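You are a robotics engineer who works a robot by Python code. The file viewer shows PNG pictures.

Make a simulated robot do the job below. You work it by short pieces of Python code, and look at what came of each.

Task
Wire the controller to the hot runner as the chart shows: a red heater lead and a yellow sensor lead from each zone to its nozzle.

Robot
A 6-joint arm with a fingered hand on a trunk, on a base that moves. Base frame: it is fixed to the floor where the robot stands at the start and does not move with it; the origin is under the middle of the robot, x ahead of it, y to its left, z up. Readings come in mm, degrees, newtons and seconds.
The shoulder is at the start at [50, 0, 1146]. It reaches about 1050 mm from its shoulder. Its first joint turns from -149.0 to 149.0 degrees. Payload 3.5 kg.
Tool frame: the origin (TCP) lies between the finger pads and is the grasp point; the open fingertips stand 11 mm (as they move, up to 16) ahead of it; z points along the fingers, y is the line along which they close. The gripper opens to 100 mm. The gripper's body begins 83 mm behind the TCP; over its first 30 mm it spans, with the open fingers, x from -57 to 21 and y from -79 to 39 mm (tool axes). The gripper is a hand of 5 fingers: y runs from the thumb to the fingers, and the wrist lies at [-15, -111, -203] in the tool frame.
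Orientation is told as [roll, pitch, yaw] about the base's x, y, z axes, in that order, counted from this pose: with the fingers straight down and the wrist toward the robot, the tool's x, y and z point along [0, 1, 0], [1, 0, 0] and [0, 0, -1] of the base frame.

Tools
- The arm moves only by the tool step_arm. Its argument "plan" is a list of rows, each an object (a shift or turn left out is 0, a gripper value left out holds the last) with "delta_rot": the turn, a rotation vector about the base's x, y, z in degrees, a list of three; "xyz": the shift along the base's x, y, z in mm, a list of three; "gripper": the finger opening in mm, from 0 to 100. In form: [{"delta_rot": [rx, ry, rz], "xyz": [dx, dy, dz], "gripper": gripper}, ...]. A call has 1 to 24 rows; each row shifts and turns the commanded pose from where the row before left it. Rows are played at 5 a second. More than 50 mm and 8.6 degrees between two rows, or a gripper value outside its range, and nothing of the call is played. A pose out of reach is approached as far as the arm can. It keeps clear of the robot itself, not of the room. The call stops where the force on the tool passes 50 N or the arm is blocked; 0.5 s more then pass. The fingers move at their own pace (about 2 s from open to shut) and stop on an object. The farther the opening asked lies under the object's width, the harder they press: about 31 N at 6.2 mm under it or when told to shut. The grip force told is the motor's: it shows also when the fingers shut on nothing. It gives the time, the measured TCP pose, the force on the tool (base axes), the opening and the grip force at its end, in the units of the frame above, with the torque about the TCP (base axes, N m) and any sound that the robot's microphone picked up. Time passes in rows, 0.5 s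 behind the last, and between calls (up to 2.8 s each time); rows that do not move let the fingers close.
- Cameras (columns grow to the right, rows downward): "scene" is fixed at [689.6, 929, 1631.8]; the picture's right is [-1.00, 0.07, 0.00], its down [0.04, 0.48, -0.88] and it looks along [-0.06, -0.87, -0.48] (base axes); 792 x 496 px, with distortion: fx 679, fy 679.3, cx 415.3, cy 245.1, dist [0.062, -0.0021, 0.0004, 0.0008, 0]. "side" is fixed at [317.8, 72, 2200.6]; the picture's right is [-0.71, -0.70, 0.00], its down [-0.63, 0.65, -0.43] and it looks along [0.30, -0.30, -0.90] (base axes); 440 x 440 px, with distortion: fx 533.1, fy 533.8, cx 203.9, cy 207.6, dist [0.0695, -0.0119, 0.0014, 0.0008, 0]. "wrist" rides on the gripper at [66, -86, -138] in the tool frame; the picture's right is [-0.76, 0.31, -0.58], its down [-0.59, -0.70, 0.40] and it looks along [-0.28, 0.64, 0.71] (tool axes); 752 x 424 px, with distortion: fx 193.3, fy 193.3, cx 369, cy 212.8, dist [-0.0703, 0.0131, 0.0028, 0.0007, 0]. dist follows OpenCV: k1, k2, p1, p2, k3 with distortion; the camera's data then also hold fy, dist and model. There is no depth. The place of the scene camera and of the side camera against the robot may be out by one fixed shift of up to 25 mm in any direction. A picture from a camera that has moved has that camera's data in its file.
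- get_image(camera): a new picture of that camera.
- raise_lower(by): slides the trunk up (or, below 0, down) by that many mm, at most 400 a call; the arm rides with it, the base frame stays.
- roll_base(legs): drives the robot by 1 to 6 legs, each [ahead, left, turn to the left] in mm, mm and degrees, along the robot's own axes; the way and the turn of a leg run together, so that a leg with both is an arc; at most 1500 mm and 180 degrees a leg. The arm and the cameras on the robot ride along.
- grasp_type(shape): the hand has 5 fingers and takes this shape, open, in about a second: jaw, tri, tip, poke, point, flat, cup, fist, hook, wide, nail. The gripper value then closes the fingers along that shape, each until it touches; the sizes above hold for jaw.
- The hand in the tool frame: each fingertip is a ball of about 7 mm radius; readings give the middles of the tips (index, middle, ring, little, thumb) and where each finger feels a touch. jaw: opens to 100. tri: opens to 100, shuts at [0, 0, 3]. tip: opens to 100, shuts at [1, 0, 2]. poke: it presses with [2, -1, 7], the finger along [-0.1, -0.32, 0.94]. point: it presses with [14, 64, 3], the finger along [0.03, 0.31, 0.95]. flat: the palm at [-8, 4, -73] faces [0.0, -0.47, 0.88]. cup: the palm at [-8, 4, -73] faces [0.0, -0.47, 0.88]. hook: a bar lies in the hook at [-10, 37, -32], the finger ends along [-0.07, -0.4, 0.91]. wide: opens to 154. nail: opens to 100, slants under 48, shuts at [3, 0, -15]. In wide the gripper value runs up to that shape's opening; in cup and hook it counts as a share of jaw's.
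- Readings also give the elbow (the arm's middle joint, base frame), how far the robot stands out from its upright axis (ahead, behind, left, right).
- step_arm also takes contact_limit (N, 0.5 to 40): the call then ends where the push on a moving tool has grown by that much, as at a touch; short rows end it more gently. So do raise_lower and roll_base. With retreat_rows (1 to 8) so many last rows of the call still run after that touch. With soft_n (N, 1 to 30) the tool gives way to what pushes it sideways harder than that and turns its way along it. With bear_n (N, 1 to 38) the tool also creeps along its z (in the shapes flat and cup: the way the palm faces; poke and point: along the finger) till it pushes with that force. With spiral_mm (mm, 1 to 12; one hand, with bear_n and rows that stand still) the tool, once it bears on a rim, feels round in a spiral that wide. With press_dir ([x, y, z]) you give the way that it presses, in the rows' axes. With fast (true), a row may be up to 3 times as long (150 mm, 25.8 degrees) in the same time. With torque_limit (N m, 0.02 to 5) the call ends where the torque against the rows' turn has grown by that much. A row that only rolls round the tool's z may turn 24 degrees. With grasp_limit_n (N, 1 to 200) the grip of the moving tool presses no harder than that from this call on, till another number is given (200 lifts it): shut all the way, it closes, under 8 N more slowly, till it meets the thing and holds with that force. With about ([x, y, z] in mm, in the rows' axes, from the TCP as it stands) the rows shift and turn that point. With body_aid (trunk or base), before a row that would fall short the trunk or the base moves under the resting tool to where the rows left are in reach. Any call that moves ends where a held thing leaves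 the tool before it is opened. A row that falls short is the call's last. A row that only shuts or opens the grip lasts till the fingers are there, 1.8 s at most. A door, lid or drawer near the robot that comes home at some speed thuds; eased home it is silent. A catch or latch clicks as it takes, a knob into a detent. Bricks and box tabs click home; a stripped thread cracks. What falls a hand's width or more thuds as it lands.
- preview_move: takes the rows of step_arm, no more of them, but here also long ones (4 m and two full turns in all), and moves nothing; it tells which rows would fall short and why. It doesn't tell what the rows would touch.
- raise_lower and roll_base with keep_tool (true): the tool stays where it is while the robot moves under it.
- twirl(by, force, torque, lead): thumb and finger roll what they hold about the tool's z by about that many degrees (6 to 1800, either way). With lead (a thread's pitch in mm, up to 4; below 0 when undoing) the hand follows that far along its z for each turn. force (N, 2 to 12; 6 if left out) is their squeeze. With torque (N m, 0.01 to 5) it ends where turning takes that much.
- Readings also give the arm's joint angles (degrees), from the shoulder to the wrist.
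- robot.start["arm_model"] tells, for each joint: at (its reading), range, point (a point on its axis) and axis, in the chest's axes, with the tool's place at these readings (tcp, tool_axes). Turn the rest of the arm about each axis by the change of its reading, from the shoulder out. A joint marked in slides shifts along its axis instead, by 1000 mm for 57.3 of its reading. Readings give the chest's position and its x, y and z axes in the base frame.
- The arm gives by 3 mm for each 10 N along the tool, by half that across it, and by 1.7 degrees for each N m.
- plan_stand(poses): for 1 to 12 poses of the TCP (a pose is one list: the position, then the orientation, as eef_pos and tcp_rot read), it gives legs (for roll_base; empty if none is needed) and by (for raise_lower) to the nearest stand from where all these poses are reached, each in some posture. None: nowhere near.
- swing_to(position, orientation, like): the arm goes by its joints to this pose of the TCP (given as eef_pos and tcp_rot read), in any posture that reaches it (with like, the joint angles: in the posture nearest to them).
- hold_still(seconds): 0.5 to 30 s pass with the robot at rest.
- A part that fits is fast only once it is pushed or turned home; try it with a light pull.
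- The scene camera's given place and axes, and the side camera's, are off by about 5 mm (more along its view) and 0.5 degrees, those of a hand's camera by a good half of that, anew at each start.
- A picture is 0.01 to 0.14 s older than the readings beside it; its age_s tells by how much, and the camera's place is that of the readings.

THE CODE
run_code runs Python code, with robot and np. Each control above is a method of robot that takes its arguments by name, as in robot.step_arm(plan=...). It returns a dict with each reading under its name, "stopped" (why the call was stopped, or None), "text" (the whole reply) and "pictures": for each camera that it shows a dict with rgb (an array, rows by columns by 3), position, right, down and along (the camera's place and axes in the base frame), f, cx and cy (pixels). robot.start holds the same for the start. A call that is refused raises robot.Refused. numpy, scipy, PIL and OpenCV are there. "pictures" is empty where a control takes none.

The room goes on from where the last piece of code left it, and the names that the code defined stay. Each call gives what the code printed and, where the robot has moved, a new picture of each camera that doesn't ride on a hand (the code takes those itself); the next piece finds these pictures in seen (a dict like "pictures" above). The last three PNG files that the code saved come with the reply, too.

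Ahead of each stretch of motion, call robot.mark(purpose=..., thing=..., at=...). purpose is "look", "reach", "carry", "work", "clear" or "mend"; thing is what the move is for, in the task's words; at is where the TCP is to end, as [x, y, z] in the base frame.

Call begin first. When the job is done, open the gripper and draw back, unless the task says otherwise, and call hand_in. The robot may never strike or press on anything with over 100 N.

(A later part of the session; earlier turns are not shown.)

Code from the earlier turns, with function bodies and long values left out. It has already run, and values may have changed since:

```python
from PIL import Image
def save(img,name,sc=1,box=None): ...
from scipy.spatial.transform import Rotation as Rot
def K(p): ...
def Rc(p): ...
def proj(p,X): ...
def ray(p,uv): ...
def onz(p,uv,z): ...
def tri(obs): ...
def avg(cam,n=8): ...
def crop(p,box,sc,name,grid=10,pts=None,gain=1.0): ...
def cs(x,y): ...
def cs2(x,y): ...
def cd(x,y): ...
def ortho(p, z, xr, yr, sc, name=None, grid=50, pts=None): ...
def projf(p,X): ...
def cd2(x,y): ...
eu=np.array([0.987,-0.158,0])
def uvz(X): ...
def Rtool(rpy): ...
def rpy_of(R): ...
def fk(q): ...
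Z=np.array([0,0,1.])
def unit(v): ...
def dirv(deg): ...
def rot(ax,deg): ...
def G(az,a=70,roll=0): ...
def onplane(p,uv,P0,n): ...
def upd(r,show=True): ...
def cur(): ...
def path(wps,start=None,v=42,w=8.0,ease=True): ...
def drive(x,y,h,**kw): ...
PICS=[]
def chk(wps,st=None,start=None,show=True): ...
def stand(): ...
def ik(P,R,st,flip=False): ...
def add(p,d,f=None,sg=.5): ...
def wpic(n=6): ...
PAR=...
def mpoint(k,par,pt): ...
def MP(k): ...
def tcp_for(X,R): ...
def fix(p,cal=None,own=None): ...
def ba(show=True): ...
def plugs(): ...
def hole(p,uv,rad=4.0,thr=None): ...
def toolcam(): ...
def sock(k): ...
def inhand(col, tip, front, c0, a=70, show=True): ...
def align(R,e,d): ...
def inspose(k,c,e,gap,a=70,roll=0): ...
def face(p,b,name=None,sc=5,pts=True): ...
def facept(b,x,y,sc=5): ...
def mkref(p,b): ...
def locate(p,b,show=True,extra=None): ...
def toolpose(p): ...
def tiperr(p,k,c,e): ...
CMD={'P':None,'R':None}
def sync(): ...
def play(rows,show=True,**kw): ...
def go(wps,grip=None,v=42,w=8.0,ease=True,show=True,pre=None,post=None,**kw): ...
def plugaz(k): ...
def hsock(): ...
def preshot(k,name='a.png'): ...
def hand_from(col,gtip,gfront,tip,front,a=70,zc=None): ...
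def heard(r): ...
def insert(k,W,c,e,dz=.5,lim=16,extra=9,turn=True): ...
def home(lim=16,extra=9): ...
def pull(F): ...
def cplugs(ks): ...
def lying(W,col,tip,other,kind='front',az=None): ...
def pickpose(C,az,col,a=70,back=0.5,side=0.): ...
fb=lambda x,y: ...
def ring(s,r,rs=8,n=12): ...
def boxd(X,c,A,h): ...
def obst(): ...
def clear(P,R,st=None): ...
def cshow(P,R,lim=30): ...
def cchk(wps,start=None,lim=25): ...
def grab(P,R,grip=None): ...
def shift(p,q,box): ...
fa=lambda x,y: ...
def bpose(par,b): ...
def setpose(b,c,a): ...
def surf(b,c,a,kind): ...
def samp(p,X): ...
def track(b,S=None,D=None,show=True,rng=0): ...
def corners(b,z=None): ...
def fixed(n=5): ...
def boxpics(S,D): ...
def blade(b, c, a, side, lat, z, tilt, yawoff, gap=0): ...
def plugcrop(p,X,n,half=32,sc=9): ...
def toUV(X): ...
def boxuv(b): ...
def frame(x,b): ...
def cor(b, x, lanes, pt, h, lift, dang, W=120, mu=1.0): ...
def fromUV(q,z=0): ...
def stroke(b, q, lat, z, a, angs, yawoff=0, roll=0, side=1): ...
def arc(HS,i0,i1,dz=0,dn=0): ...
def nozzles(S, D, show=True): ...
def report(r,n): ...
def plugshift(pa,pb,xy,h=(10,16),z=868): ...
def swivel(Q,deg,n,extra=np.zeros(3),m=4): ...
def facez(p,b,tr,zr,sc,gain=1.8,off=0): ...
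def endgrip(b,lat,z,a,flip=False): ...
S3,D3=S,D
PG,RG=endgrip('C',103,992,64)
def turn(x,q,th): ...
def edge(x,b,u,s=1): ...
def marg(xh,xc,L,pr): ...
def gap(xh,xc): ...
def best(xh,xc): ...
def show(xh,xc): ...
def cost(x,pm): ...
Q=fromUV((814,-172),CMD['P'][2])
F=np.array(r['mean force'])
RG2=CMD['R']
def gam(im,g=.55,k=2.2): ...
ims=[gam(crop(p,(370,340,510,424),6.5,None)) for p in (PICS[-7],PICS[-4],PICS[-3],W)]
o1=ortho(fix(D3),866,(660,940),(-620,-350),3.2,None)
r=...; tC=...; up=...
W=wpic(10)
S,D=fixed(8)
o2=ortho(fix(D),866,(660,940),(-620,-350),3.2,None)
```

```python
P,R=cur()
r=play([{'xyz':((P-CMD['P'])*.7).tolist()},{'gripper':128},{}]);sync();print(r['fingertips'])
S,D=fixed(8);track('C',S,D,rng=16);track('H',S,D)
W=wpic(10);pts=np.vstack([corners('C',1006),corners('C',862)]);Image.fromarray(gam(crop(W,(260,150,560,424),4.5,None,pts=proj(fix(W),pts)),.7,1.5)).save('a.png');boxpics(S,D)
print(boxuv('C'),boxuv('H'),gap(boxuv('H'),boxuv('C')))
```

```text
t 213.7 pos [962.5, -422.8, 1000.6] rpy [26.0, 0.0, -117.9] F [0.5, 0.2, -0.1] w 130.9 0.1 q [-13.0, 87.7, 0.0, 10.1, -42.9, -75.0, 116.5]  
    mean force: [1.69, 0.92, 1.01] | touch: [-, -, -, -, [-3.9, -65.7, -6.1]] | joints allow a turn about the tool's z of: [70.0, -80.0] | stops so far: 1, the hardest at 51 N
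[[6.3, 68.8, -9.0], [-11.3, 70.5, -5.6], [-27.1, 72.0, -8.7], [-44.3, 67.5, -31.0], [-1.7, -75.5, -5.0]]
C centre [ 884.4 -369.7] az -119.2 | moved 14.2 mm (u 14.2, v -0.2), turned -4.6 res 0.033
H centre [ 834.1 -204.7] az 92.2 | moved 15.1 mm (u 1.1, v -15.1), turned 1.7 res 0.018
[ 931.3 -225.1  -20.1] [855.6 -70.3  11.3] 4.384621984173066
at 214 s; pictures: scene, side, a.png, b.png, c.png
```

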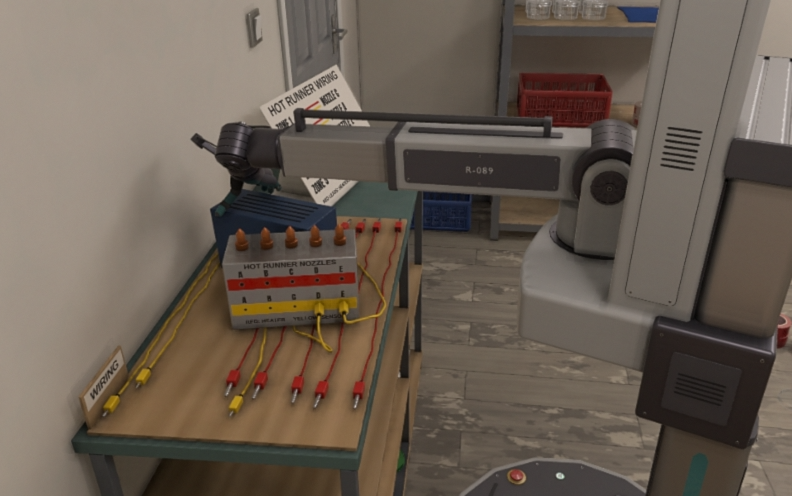

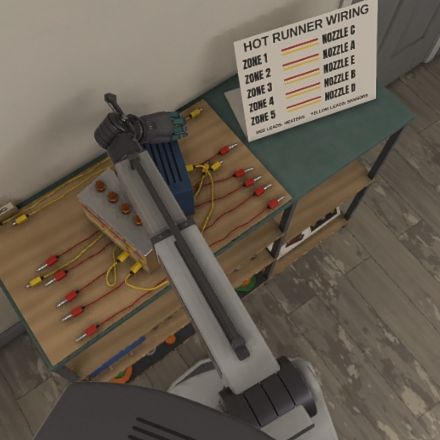

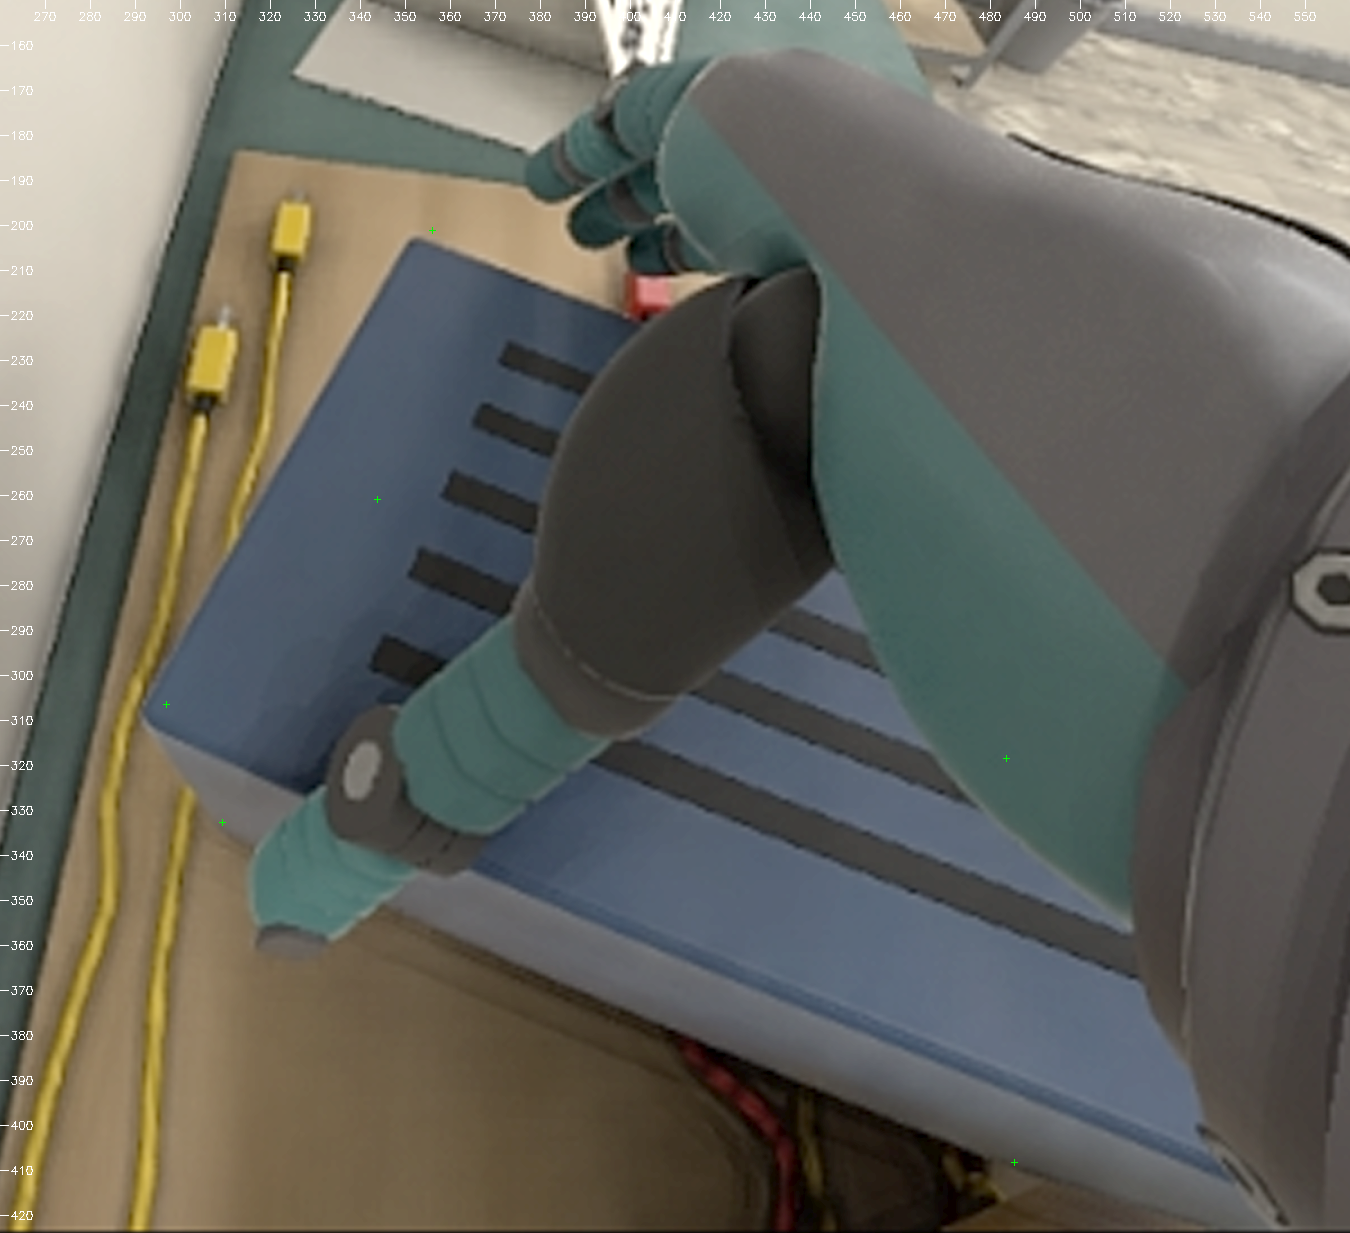

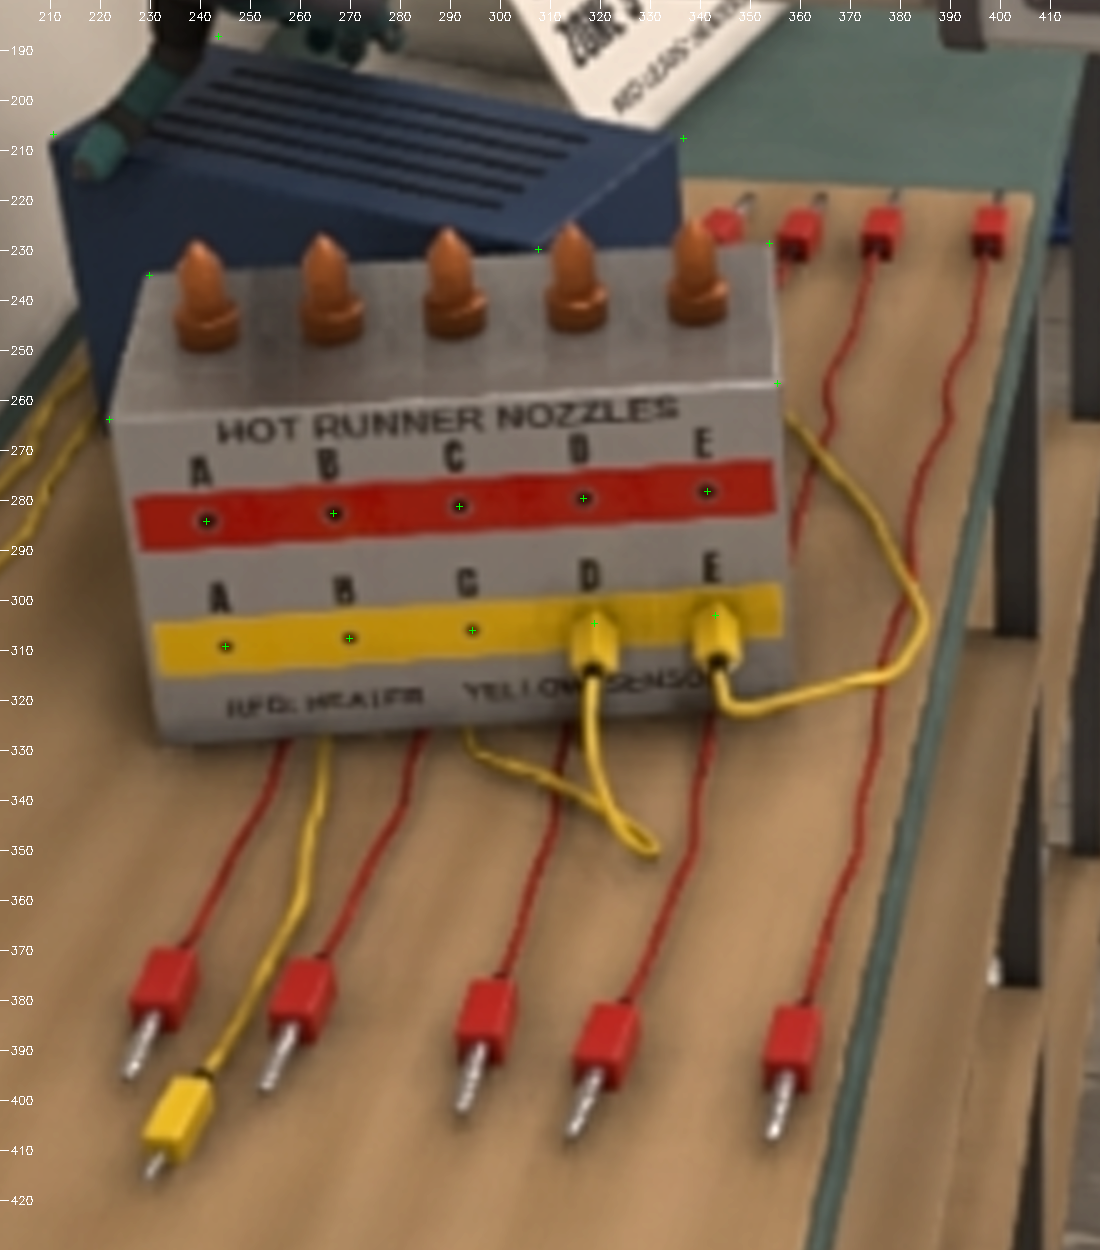

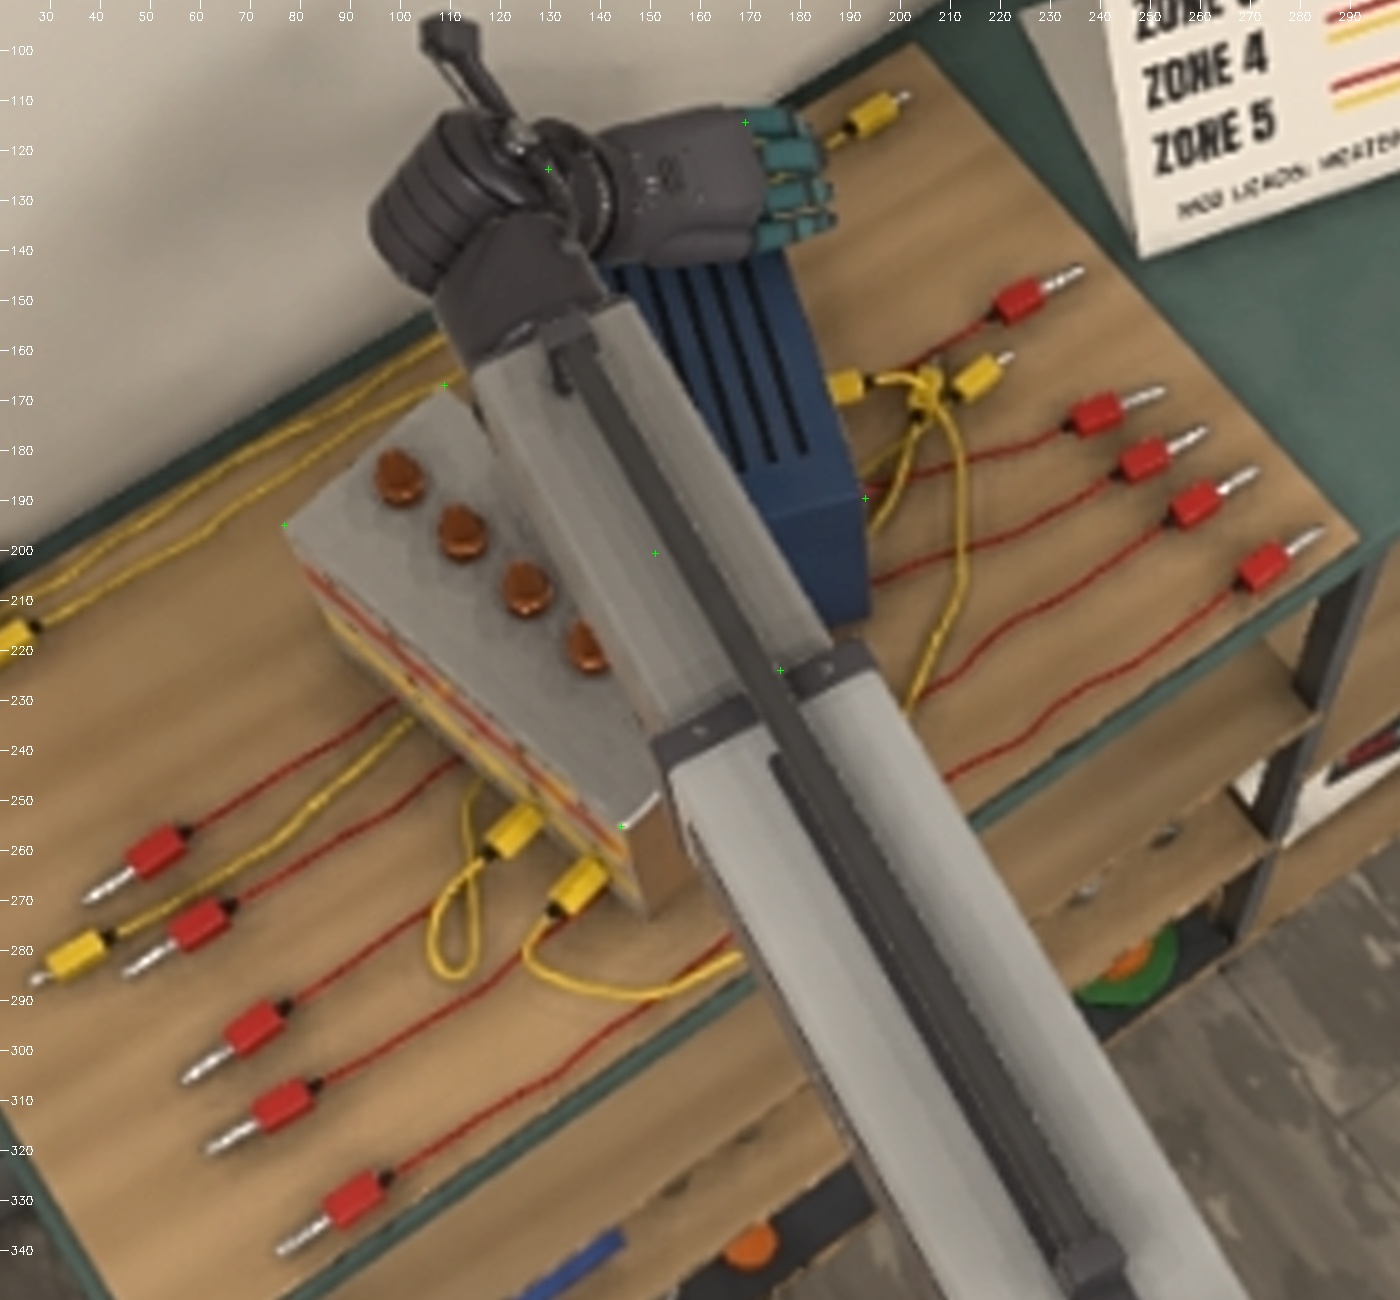

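```python
print(onz(fix(W),[(353,202.5),(292,308)],1005.5),corners('C')[1:3])
print(onz(fix(PICS[-9]),[(339,216.5),(288,304.5)],1005.5),PICS[-9]['P'])
ims=[]
for p in (D,): ims.append(ortho(fix(p),863,(700,900),(-520,-320),5,None,grid=20,pts=corners('C',862)))
Image.fromarray(gam(np.hstack(ims),.8,1.4)).save('a.png')
Image.fromarray(gam(ortho(fix(W),863,(760,1060),(-400,-220),4.5,None,grid=20,pts=np.vstack([corners('C',862),corners('H',862)])),.55,2.2)).save('b.png')
```

```text
[[ 964.7 -473.4 1005.5]
 [1017.6 -379.5 1005.5]] [[ 961.5 -474.8 1007.7]
 [1014.4 -380.1 1007.7]]
[[ 687.1 1035.9 1005.5]
 [1124.4  840.4 1005.5]] [ 990.9 -124.   898. ]
at 214 s; pictures: a.png, b.png
```

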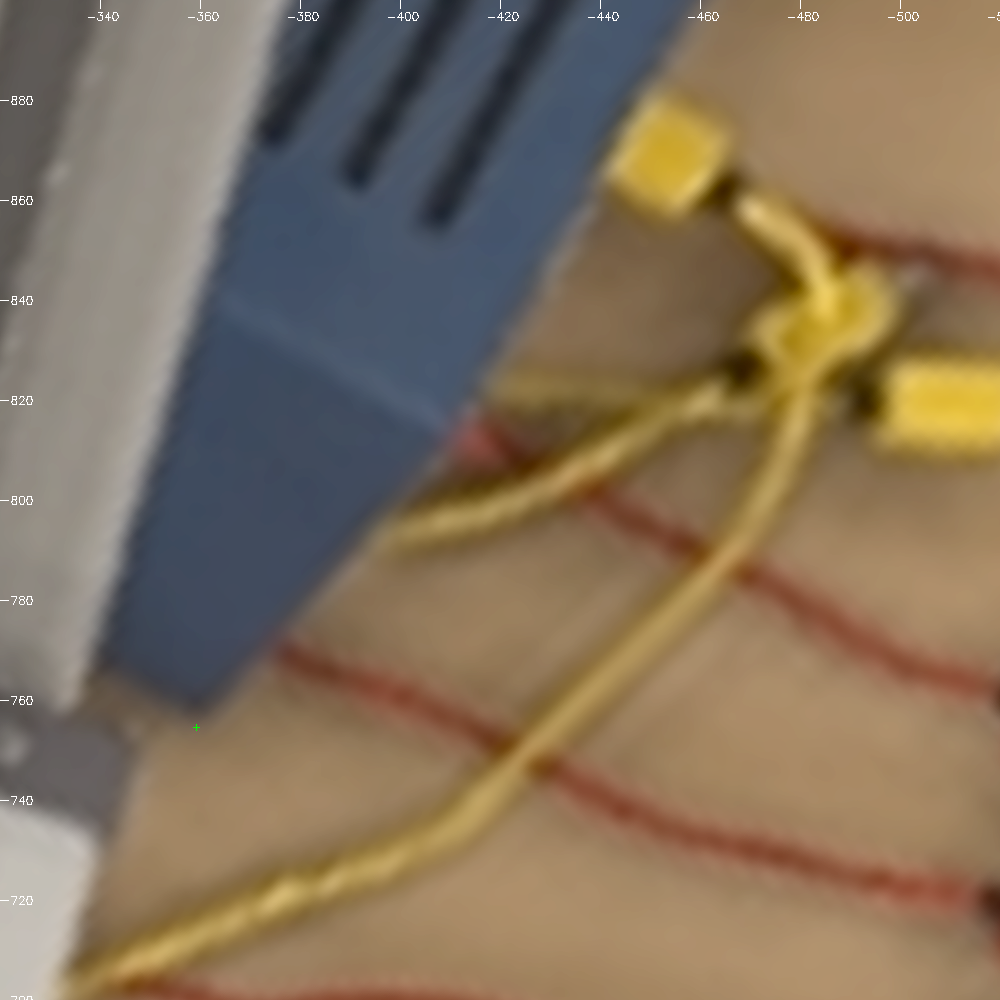

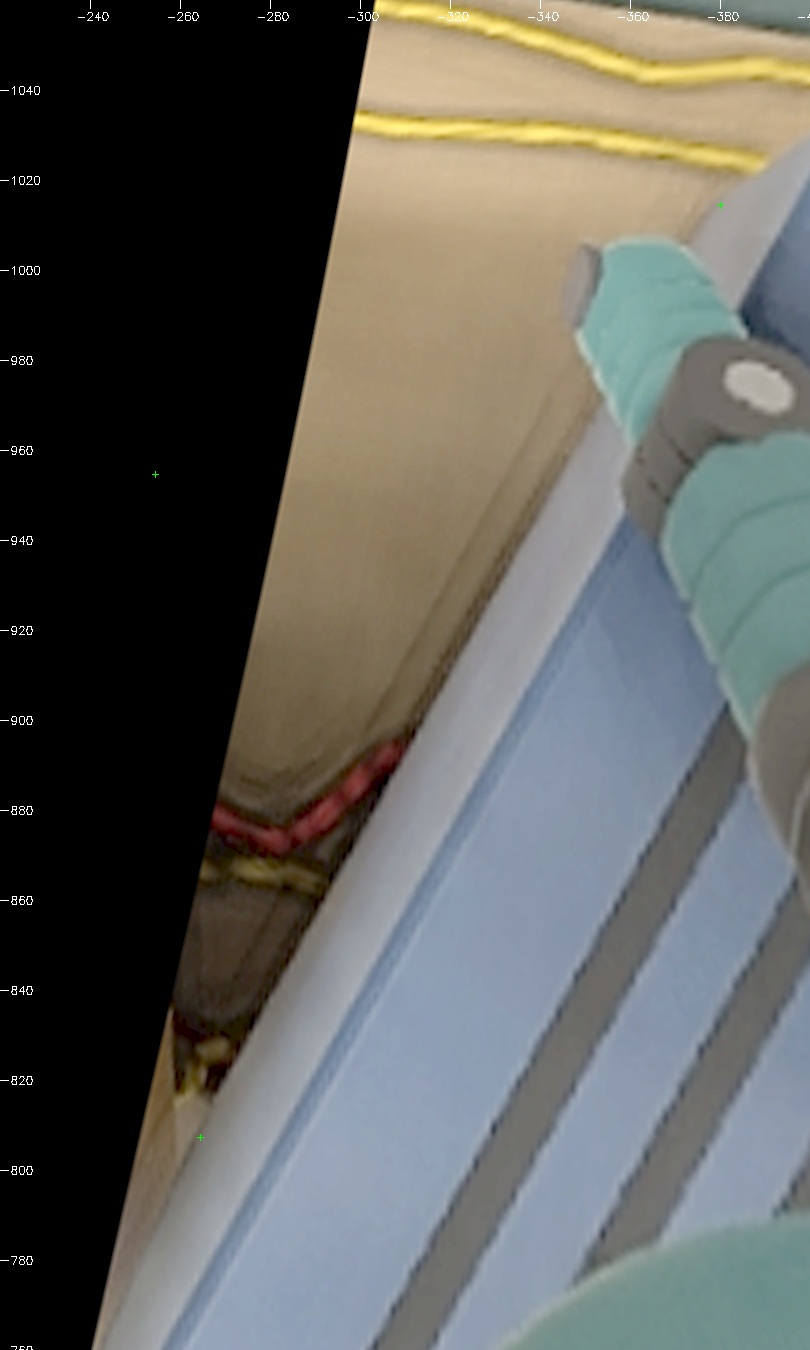

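```python
setpose('C',np.array([886.8,-369.3,0]),-119.3)
PG,RG=endgrip('C',103,989,64);PG=PG+RG[:,1]*3
robot.mark(purpose='mend',thing='controller, far end, gripped deeper and swung clear over the leads',at=(PG+dirv(70)*62).tolist())
rows,_,_=path([(PG,RG)],(CMD['P'],CMD['R']),v=4,ease=False)
r=play([{'gripper':146}]+rows,contact_limit=10)
r=play([{'gripper':0},{},{'xyz':[0,0,1.5]},{'xyz':[0,0,1.5]},{},{}]);print(r['fingertips'],r['mean force'],CMD['P'])
```

```text
t 215.8 pos [974.6, -423.7, 990.8] rpy [26.1, 0.1, -119.3] F [-0.9, 0.9, 3.8] w 146.1 0.1 q [-13.5, 86.8, 0.0, 11.0, -43.1, -75.6, 118.6]  
    touch: [-, -, -, -, [-3.7, -59.1, -16.8]] | joints allow a turn about the tool's z of: [70.0, -80.0] | stops so far: 1, the hardest at 51 N
t 218.0 pos [974.5, -424.6, 993.4] rpy [26.1, -0.1, -119.4] F [-2.2, -3.4, 2.5] w 119.2 4.9 q [-13.5, 87.0, 0.0, 11.0, -43.5, -75.9, 118.5]  
    mean force: [-1.08, -1.83, 1.4] | touch: [[4.1, 47.8, -11.0], [-10.4, 49.5, -12.7], -, -, [-2.9, -61.3, -13.6]] | joints allow a turn about the tool's z of: [70.0, -80.0] | stops so far: 1, the hardest at 51 N
[[6.2, 57.9, -0.9], [-11.1, 54.7, 4.3], [-27.5, 65.0, -3.4], [-43.4, 67.0, -31.9], [-0.4, -79.3, -9.8]] [-1.08, -1.83, 1.4] [ 975.2 -422.3  992. ]
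at 218 s; pictures: scene, side
```

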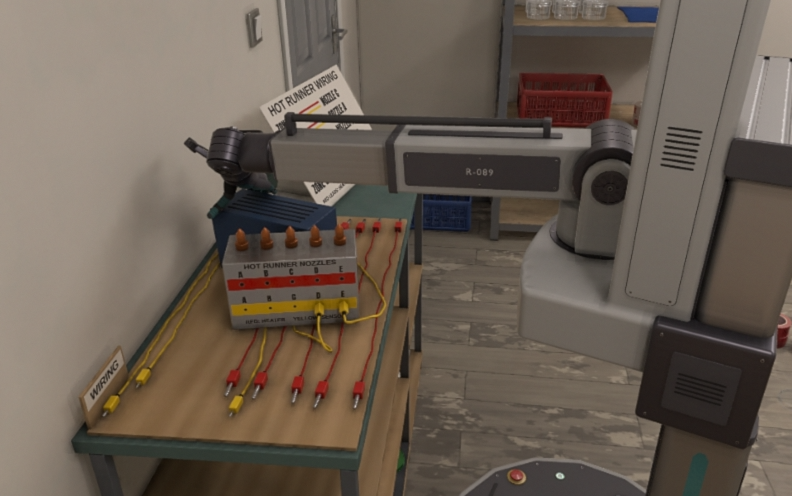

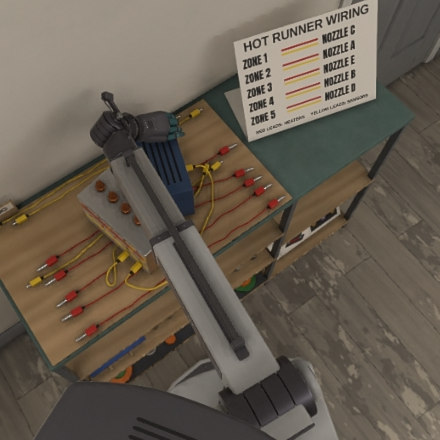

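```python
r=play([{'xyz':(Z*1.6-RG[:,1]*1.8).tolist(),'gripper':0}]*2+[{},{},{},{}]);print(r['fingertips'],r['mean force'],CMD['P'])
```

```text
t 219.4 pos [974.2, -422.2, 995.0] rpy [26.0, 0.0, -119.5] F [-5.8, -6.7, 0.6] w 117.9 8.4 q [-13.6, 87.2, 0.0, 11.0, -43.2, -76.1, 118.4]  
    mean force: [-4.92, -6.09, 0.42] | touch: [[6.5, 48.5, -8.3], [-12.1, 49.3, -13.2], [-29.9, 48.4, -26.8], -, [-2.5, -60.5, -10.7]] | joints allow a turn about the tool's z of: [70.0, -80.0] | stops so far: 1, the hardest at 51 N
[[6.2, 56.7, -0.1], [-11.1, 54.7, 4.3], [-27.9, 64.7, -2.2], [-44.0, 67.7, -31.8], [0.1, -76.1, -6.9]] [-4.92, -6.09, 0.42] [ 976.9 -419.2  995.2]
at 219 s; pictures: scene, side
```

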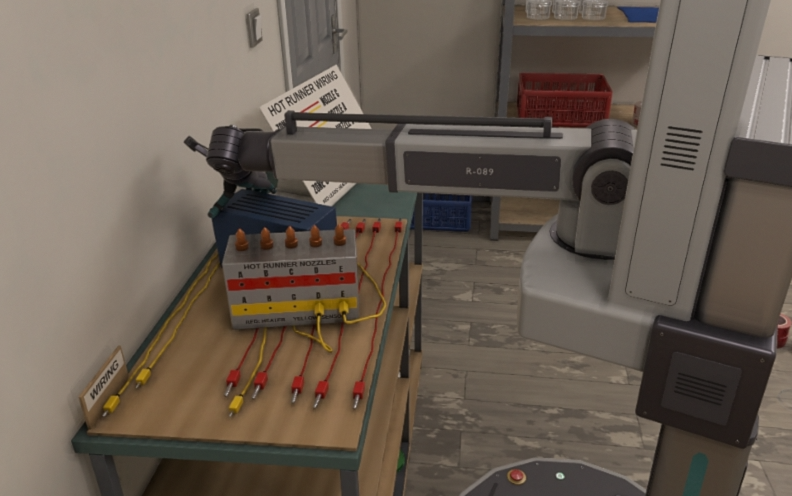

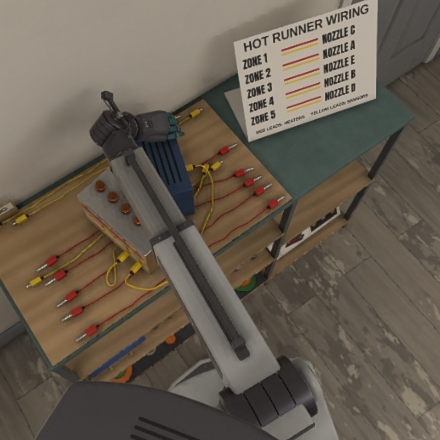

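```python
r=play([{'xyz':(RG[:,1]*4.5+Z*.3).tolist(),'gripper':126},{},{'gripper':0},{},{},{},{}]);print(r['fingertips'],r['mean force'],CMD['P'])
```

```text
t 221.2 pos [973.8, -425.2, 996.0] rpy [26.1, -0.7, -119.0] F [-1.8, -2.4, 2.2] w 101.2 31.0 q [-13.5, 87.2, 0.0, 11.0, -43.8, -75.9, 118.0]  
    mean force: [-1.69, -2.13, 1.12] | touch: [[6.1, 48.3, -5.2], [-11.9, 47.2, 3.5], [-29.0, 47.9, -24.1], [-45.5, 48.2, -33.3], [2.6, -61.9, -7.8]] | joints allow a turn about the tool's z of: [70.0, -80.0] | stops so far: 1, the hardest at 51 N
[[6.0, 54.2, 0.1], [-11.9, 52.2, 4.3], [-27.5, 60.5, -0.6], [-43.0, 59.6, -25.5], [1.3, -66.4, -0.4]] [-1.69, -2.13, 1.12] [ 974.7 -423.1  995.5]
at 221 s; pictures: scene, side
```

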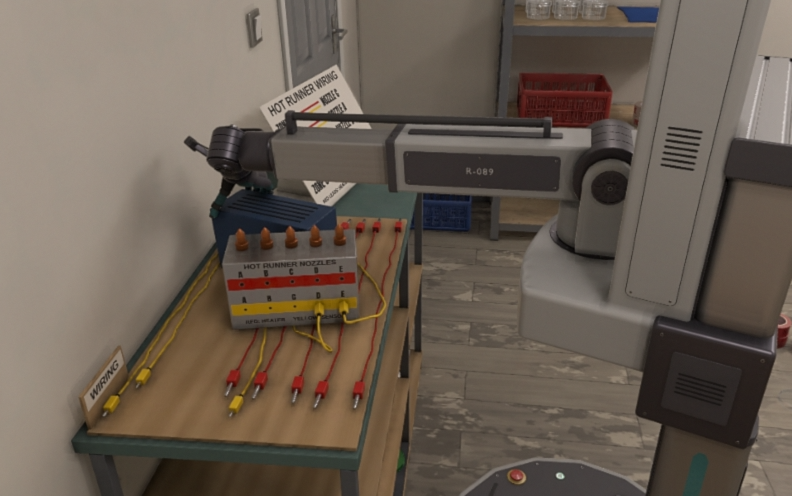

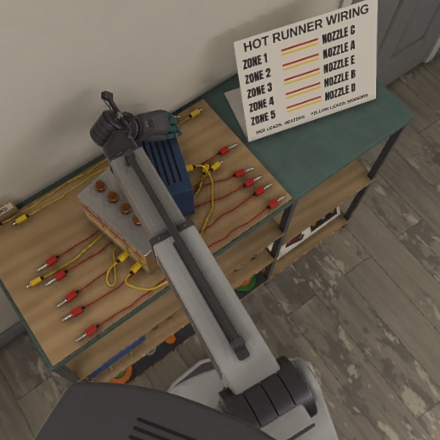

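```python
Q=fromUV((925,-222),CMD['P'][2])
r=play(swivel(Q,7.5,6,extra=-RG[:,1]*7+Z*3,m=3)+[{},{}]);print(r['fingertips'],r['mean force'],r['moment'],CMD['P'])
S,D=fixed(4);track('C',S,D,rng=8);print(boxuv('C'),gap(boxuv('H'),boxuv('C')))
W=wpic(4);pts=np.vstack([corners('C',1006),corners('C',862)]);Image.fromarray(gam(crop(W,(260,150,560,424),4.5,None,pts=proj(fix(W),pts)),.7,1.5)).save('a.png')
o2=ortho(fix(D),866,(660,940),(-620,-330),3.2,'b.png',pts=corners('C',862))
```

```text
t 223.2 pos [983.0, -408.5, 997.8] rpy [25.9, -0.9, -112.1] F [-5.9, -7.6, -1.7] w 100.3 31.1 q [-14.3, 87.3, 0.0, 10.3, -43.0, -71.9, 113.1]  
    mean force: [-4.61, -9.57, -1.95] | touch: [[6.0, 51.5, -5.0], [-12.4, 49.8, 4.4], [-28.1, 48.5, -23.1], [-45.2, 48.9, -30.4], [3.5, -60.2, -6.1]] | joints allow a turn about the tool's z of: [80.0, -70.0] | stops so far: 1, the hardest at 51 N
[[4.9, 57.7, 0.1], [-12.2, 54.9, 4.2], [-28.3, 60.2, -2.6], [-43.9, 58.5, -23.3], [4.4, -64.1, 1.6]] [-4.61, -9.57, -1.95] [-0.35, 0.46, -0.17] [ 984.9 -403.9  998.5]
C centre [ 887.2 -362.7] az -114.2 | moved 17.3 mm (u 15.8, v 7.1), turned 0.3 res 0.033
[ 933.  -217.8  -15.1] 4.287739565419358
at 225 s; pictures: scene, side, a.png, b.png
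```

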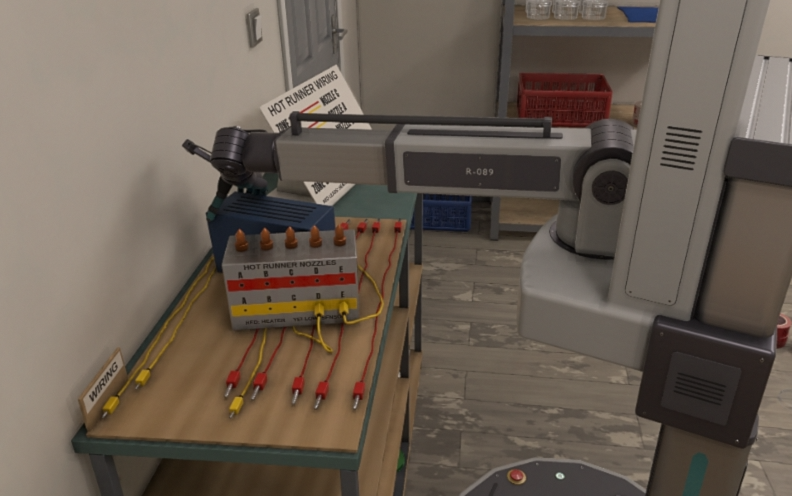

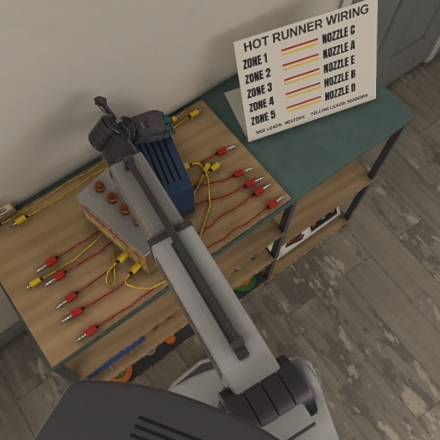

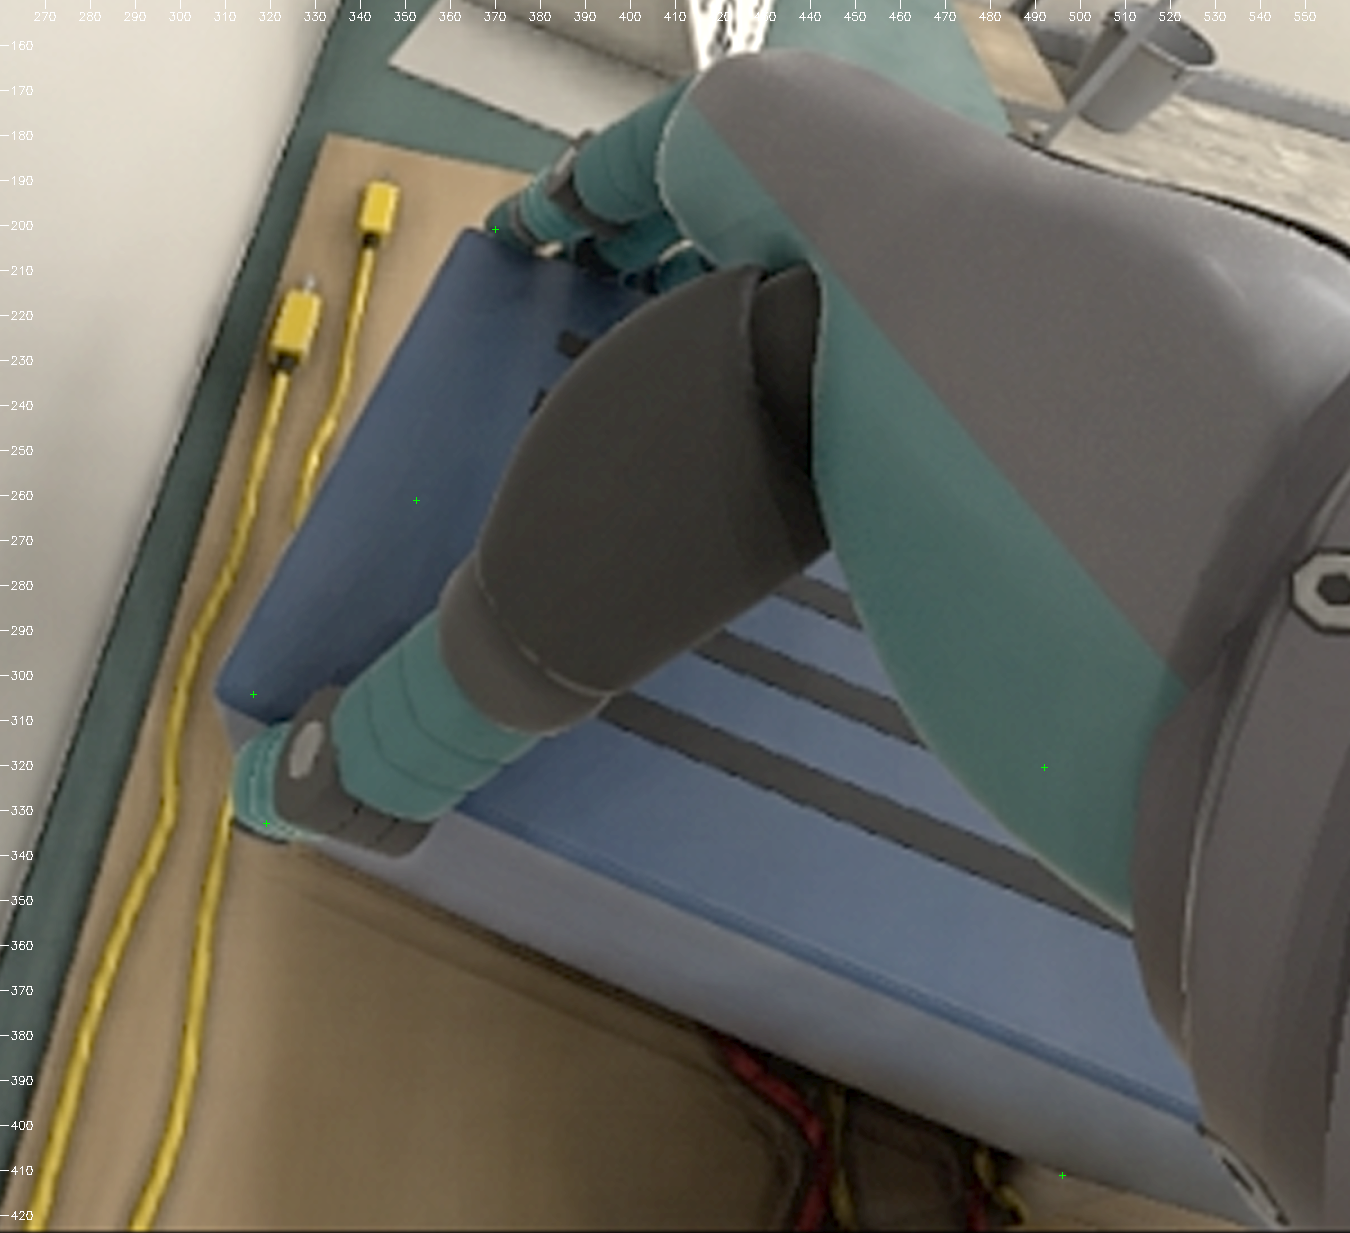

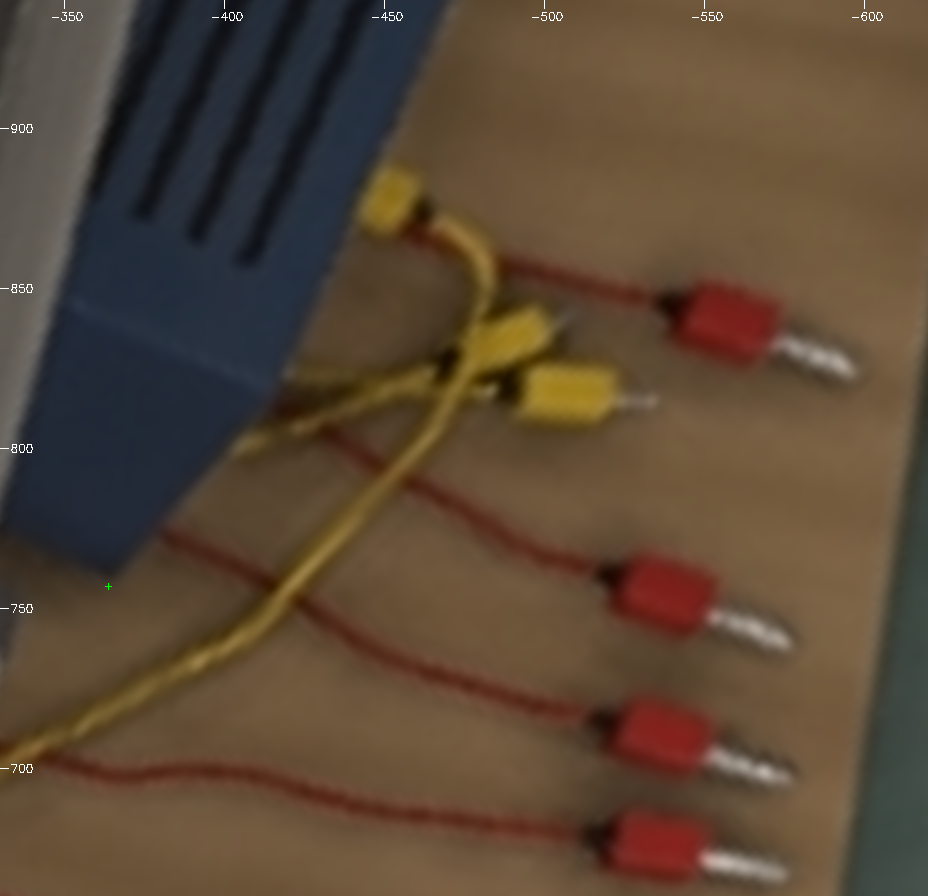

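```python
setpose('C',np.array([890.5,-364.3,0]),-114.2)
def rigid(moves):
    # rows that turn the commanded pose about (point, axis, deg) with an extra shift
    rows=[];P=CMD['P'].copy()
    for ms,extra in moves:
        Pn=P.copy();Rn=np.eye(3)
        for Q,ax,deg in ms: M=rot(unit(ax),deg);Pn=Q+M@(Pn-Q);Rn=M@Rn
        Pn=Pn+extra;rows.append({'xyz':(Pn-P).tolist(),'delta_rot':np.degrees(Rot.from_matrix(Rn).as_rotvec()).tolist()});P=Pn
    return rows
c,a=bpose(PAR,'C');t=np.cross(Z,dirv(a));t*=np.sign(t@eu);E0=c-t*116+Z*861;ax=np.cross(t,Z);Q=fromUV((818,-195),861)
back=(cur()[0]-CMD['P'])*[1,1,0]
mv=[([(E0,ax,.9)],(Z*2.2+back/3) if i<3 else np.zeros(3)) for i in range(6)]
r=play(rigid(mv));Dl=robot.get_image(camera='side')['pictures']['side']
F=np.array(r['force']);print(r['eef_pos'][2]-997.8,F)
if not r['stopped'] and F[2]<-14:
    mv=[([(E0,rot(Z,11*i/6)@ax,.2),(Q,Z,11/6)],np.zeros(3)) for i in range(6)]
    r=play(rigid(mv));Wup=wpic(1);print(r['eef_pos'][2]-997.8,r['force'])
    E1=Q+rot(Z,11)@(E0-Q);ax1=rot(Z,11)@ax
    mv=[([(E1,ax1,-d)],-Z*e) for d,e in zip((1.3,1.3,1.2,1.,.7,.5,.4,.2),(0,0,0,1,1.4,1.4,1.4,1.4))]
    r=play(rigid(mv)+[{},{}]);print(r['mean force'],CMD['P'],heard(r))
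S,D=fixed(6)
o2=ortho(fix(D),866,(660,940),(-620,-330),3.2,'b.png',pts=corners('C',862))
W=wpic(4);Image.fromarray(gam(np.hstack([crop(p,(260,150,560,424),3,None) for p in (Wup,W)]),.7,1.5)).save('a.png')
```

```text
t 227.3 pos [967.2, -402.6, 1030.7] rpy [31.3, -0.5, -112.0] F [-0.7, 0.3, -0.5] w 45.5 0.1 q [-14.4, 89.2, 0.0, 8.4, -44.1, -69.2, 115.8] STOP: stopped in row 6: the held thing left the tool; the commanded pose is now the measured one
    joints allow a turn about the tool's z of: [80.0, -70.0] | stops so far: 1, the hardest at 51 N | stopped in row 6: the held thing left the tool; the commanded pose is now the measured one
32.90000000000009 [-0.7  0.3 -0.5]
Traceback (most recent call last):
  File "code115", line 23, in <module>
    W=wpic(4);Image.fromarray(gam(np.hstack([crop(p,(260,150,560,424),3,None) for p in (Wup,W)]),.7,1.5)).save('a.png')
                                                                                        ^^^
NameError: name 'Wup' is not defined
at 230 s; pictures: scene, side, b.png
```

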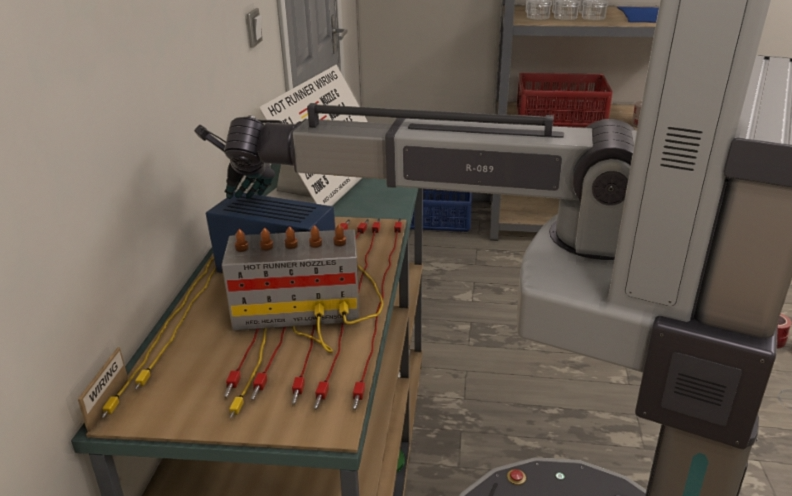

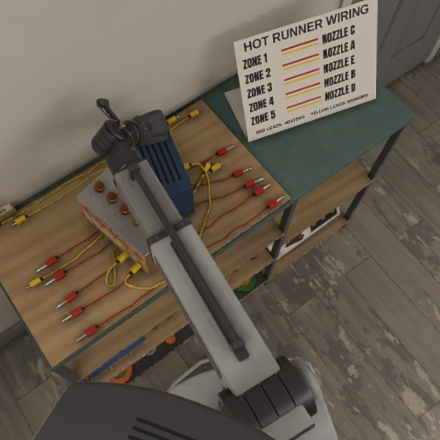

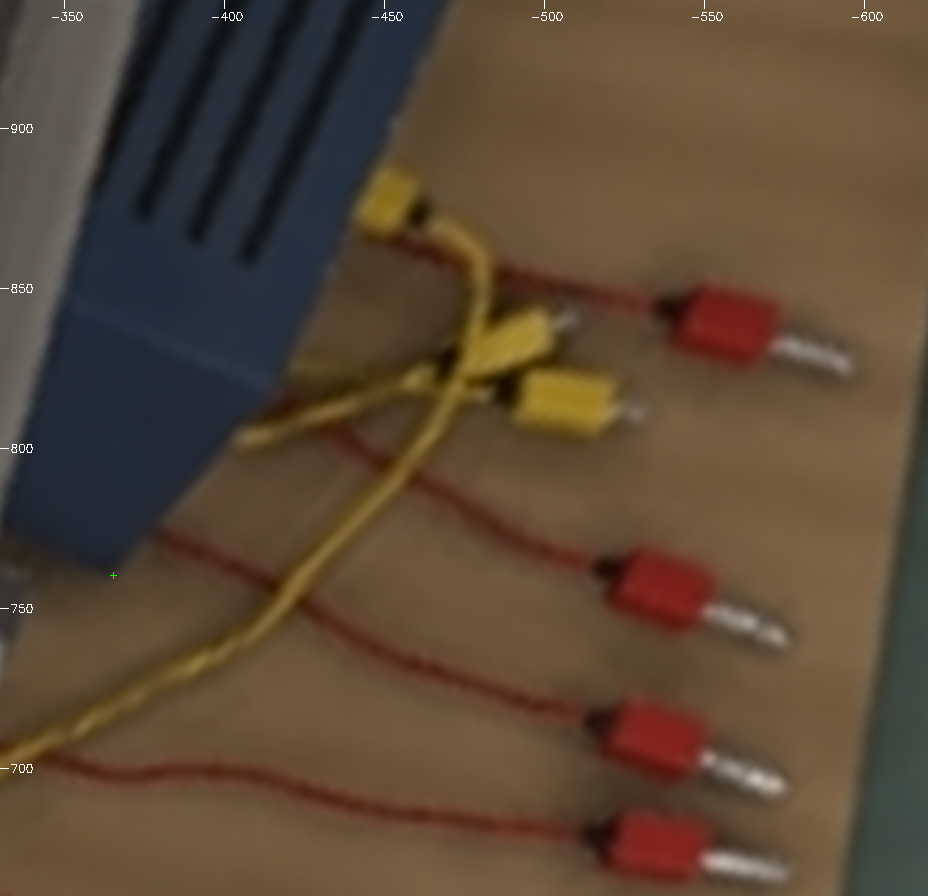

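```python
S,D=fixed(12);track('C',S,D,rng=8);track('H',S,D);print(boxuv('C'),boxuv('H'),gap(boxuv('H'),boxuv('C')))
W=wpic(12);pts=np.vstack([corners('C',1005),corners('C',862),corners('H',862),corners('H')])
Image.fromarray(gam(crop(W,(240,150,640,424),4,None,pts=proj(fix(W),pts)),.7,1.5)).save('a.png');boxpics(S,D)
```

```text
C centre [ 890.1 -363.9] az -114.2 | moved 19.9 mm (u 18.8, v 6.5), turned 0.4 res 0.027
H centre [ 834.1 -202.8] az 92.5 | moved 13.2 mm (u 0.8, v -13.2), turned 2.0 res 0.022
[ 936.  -218.5  -15.1] [855.3 -68.4  11.6] 7.346994138176491
at 230 s; pictures: a.png, b.png, c.png
```

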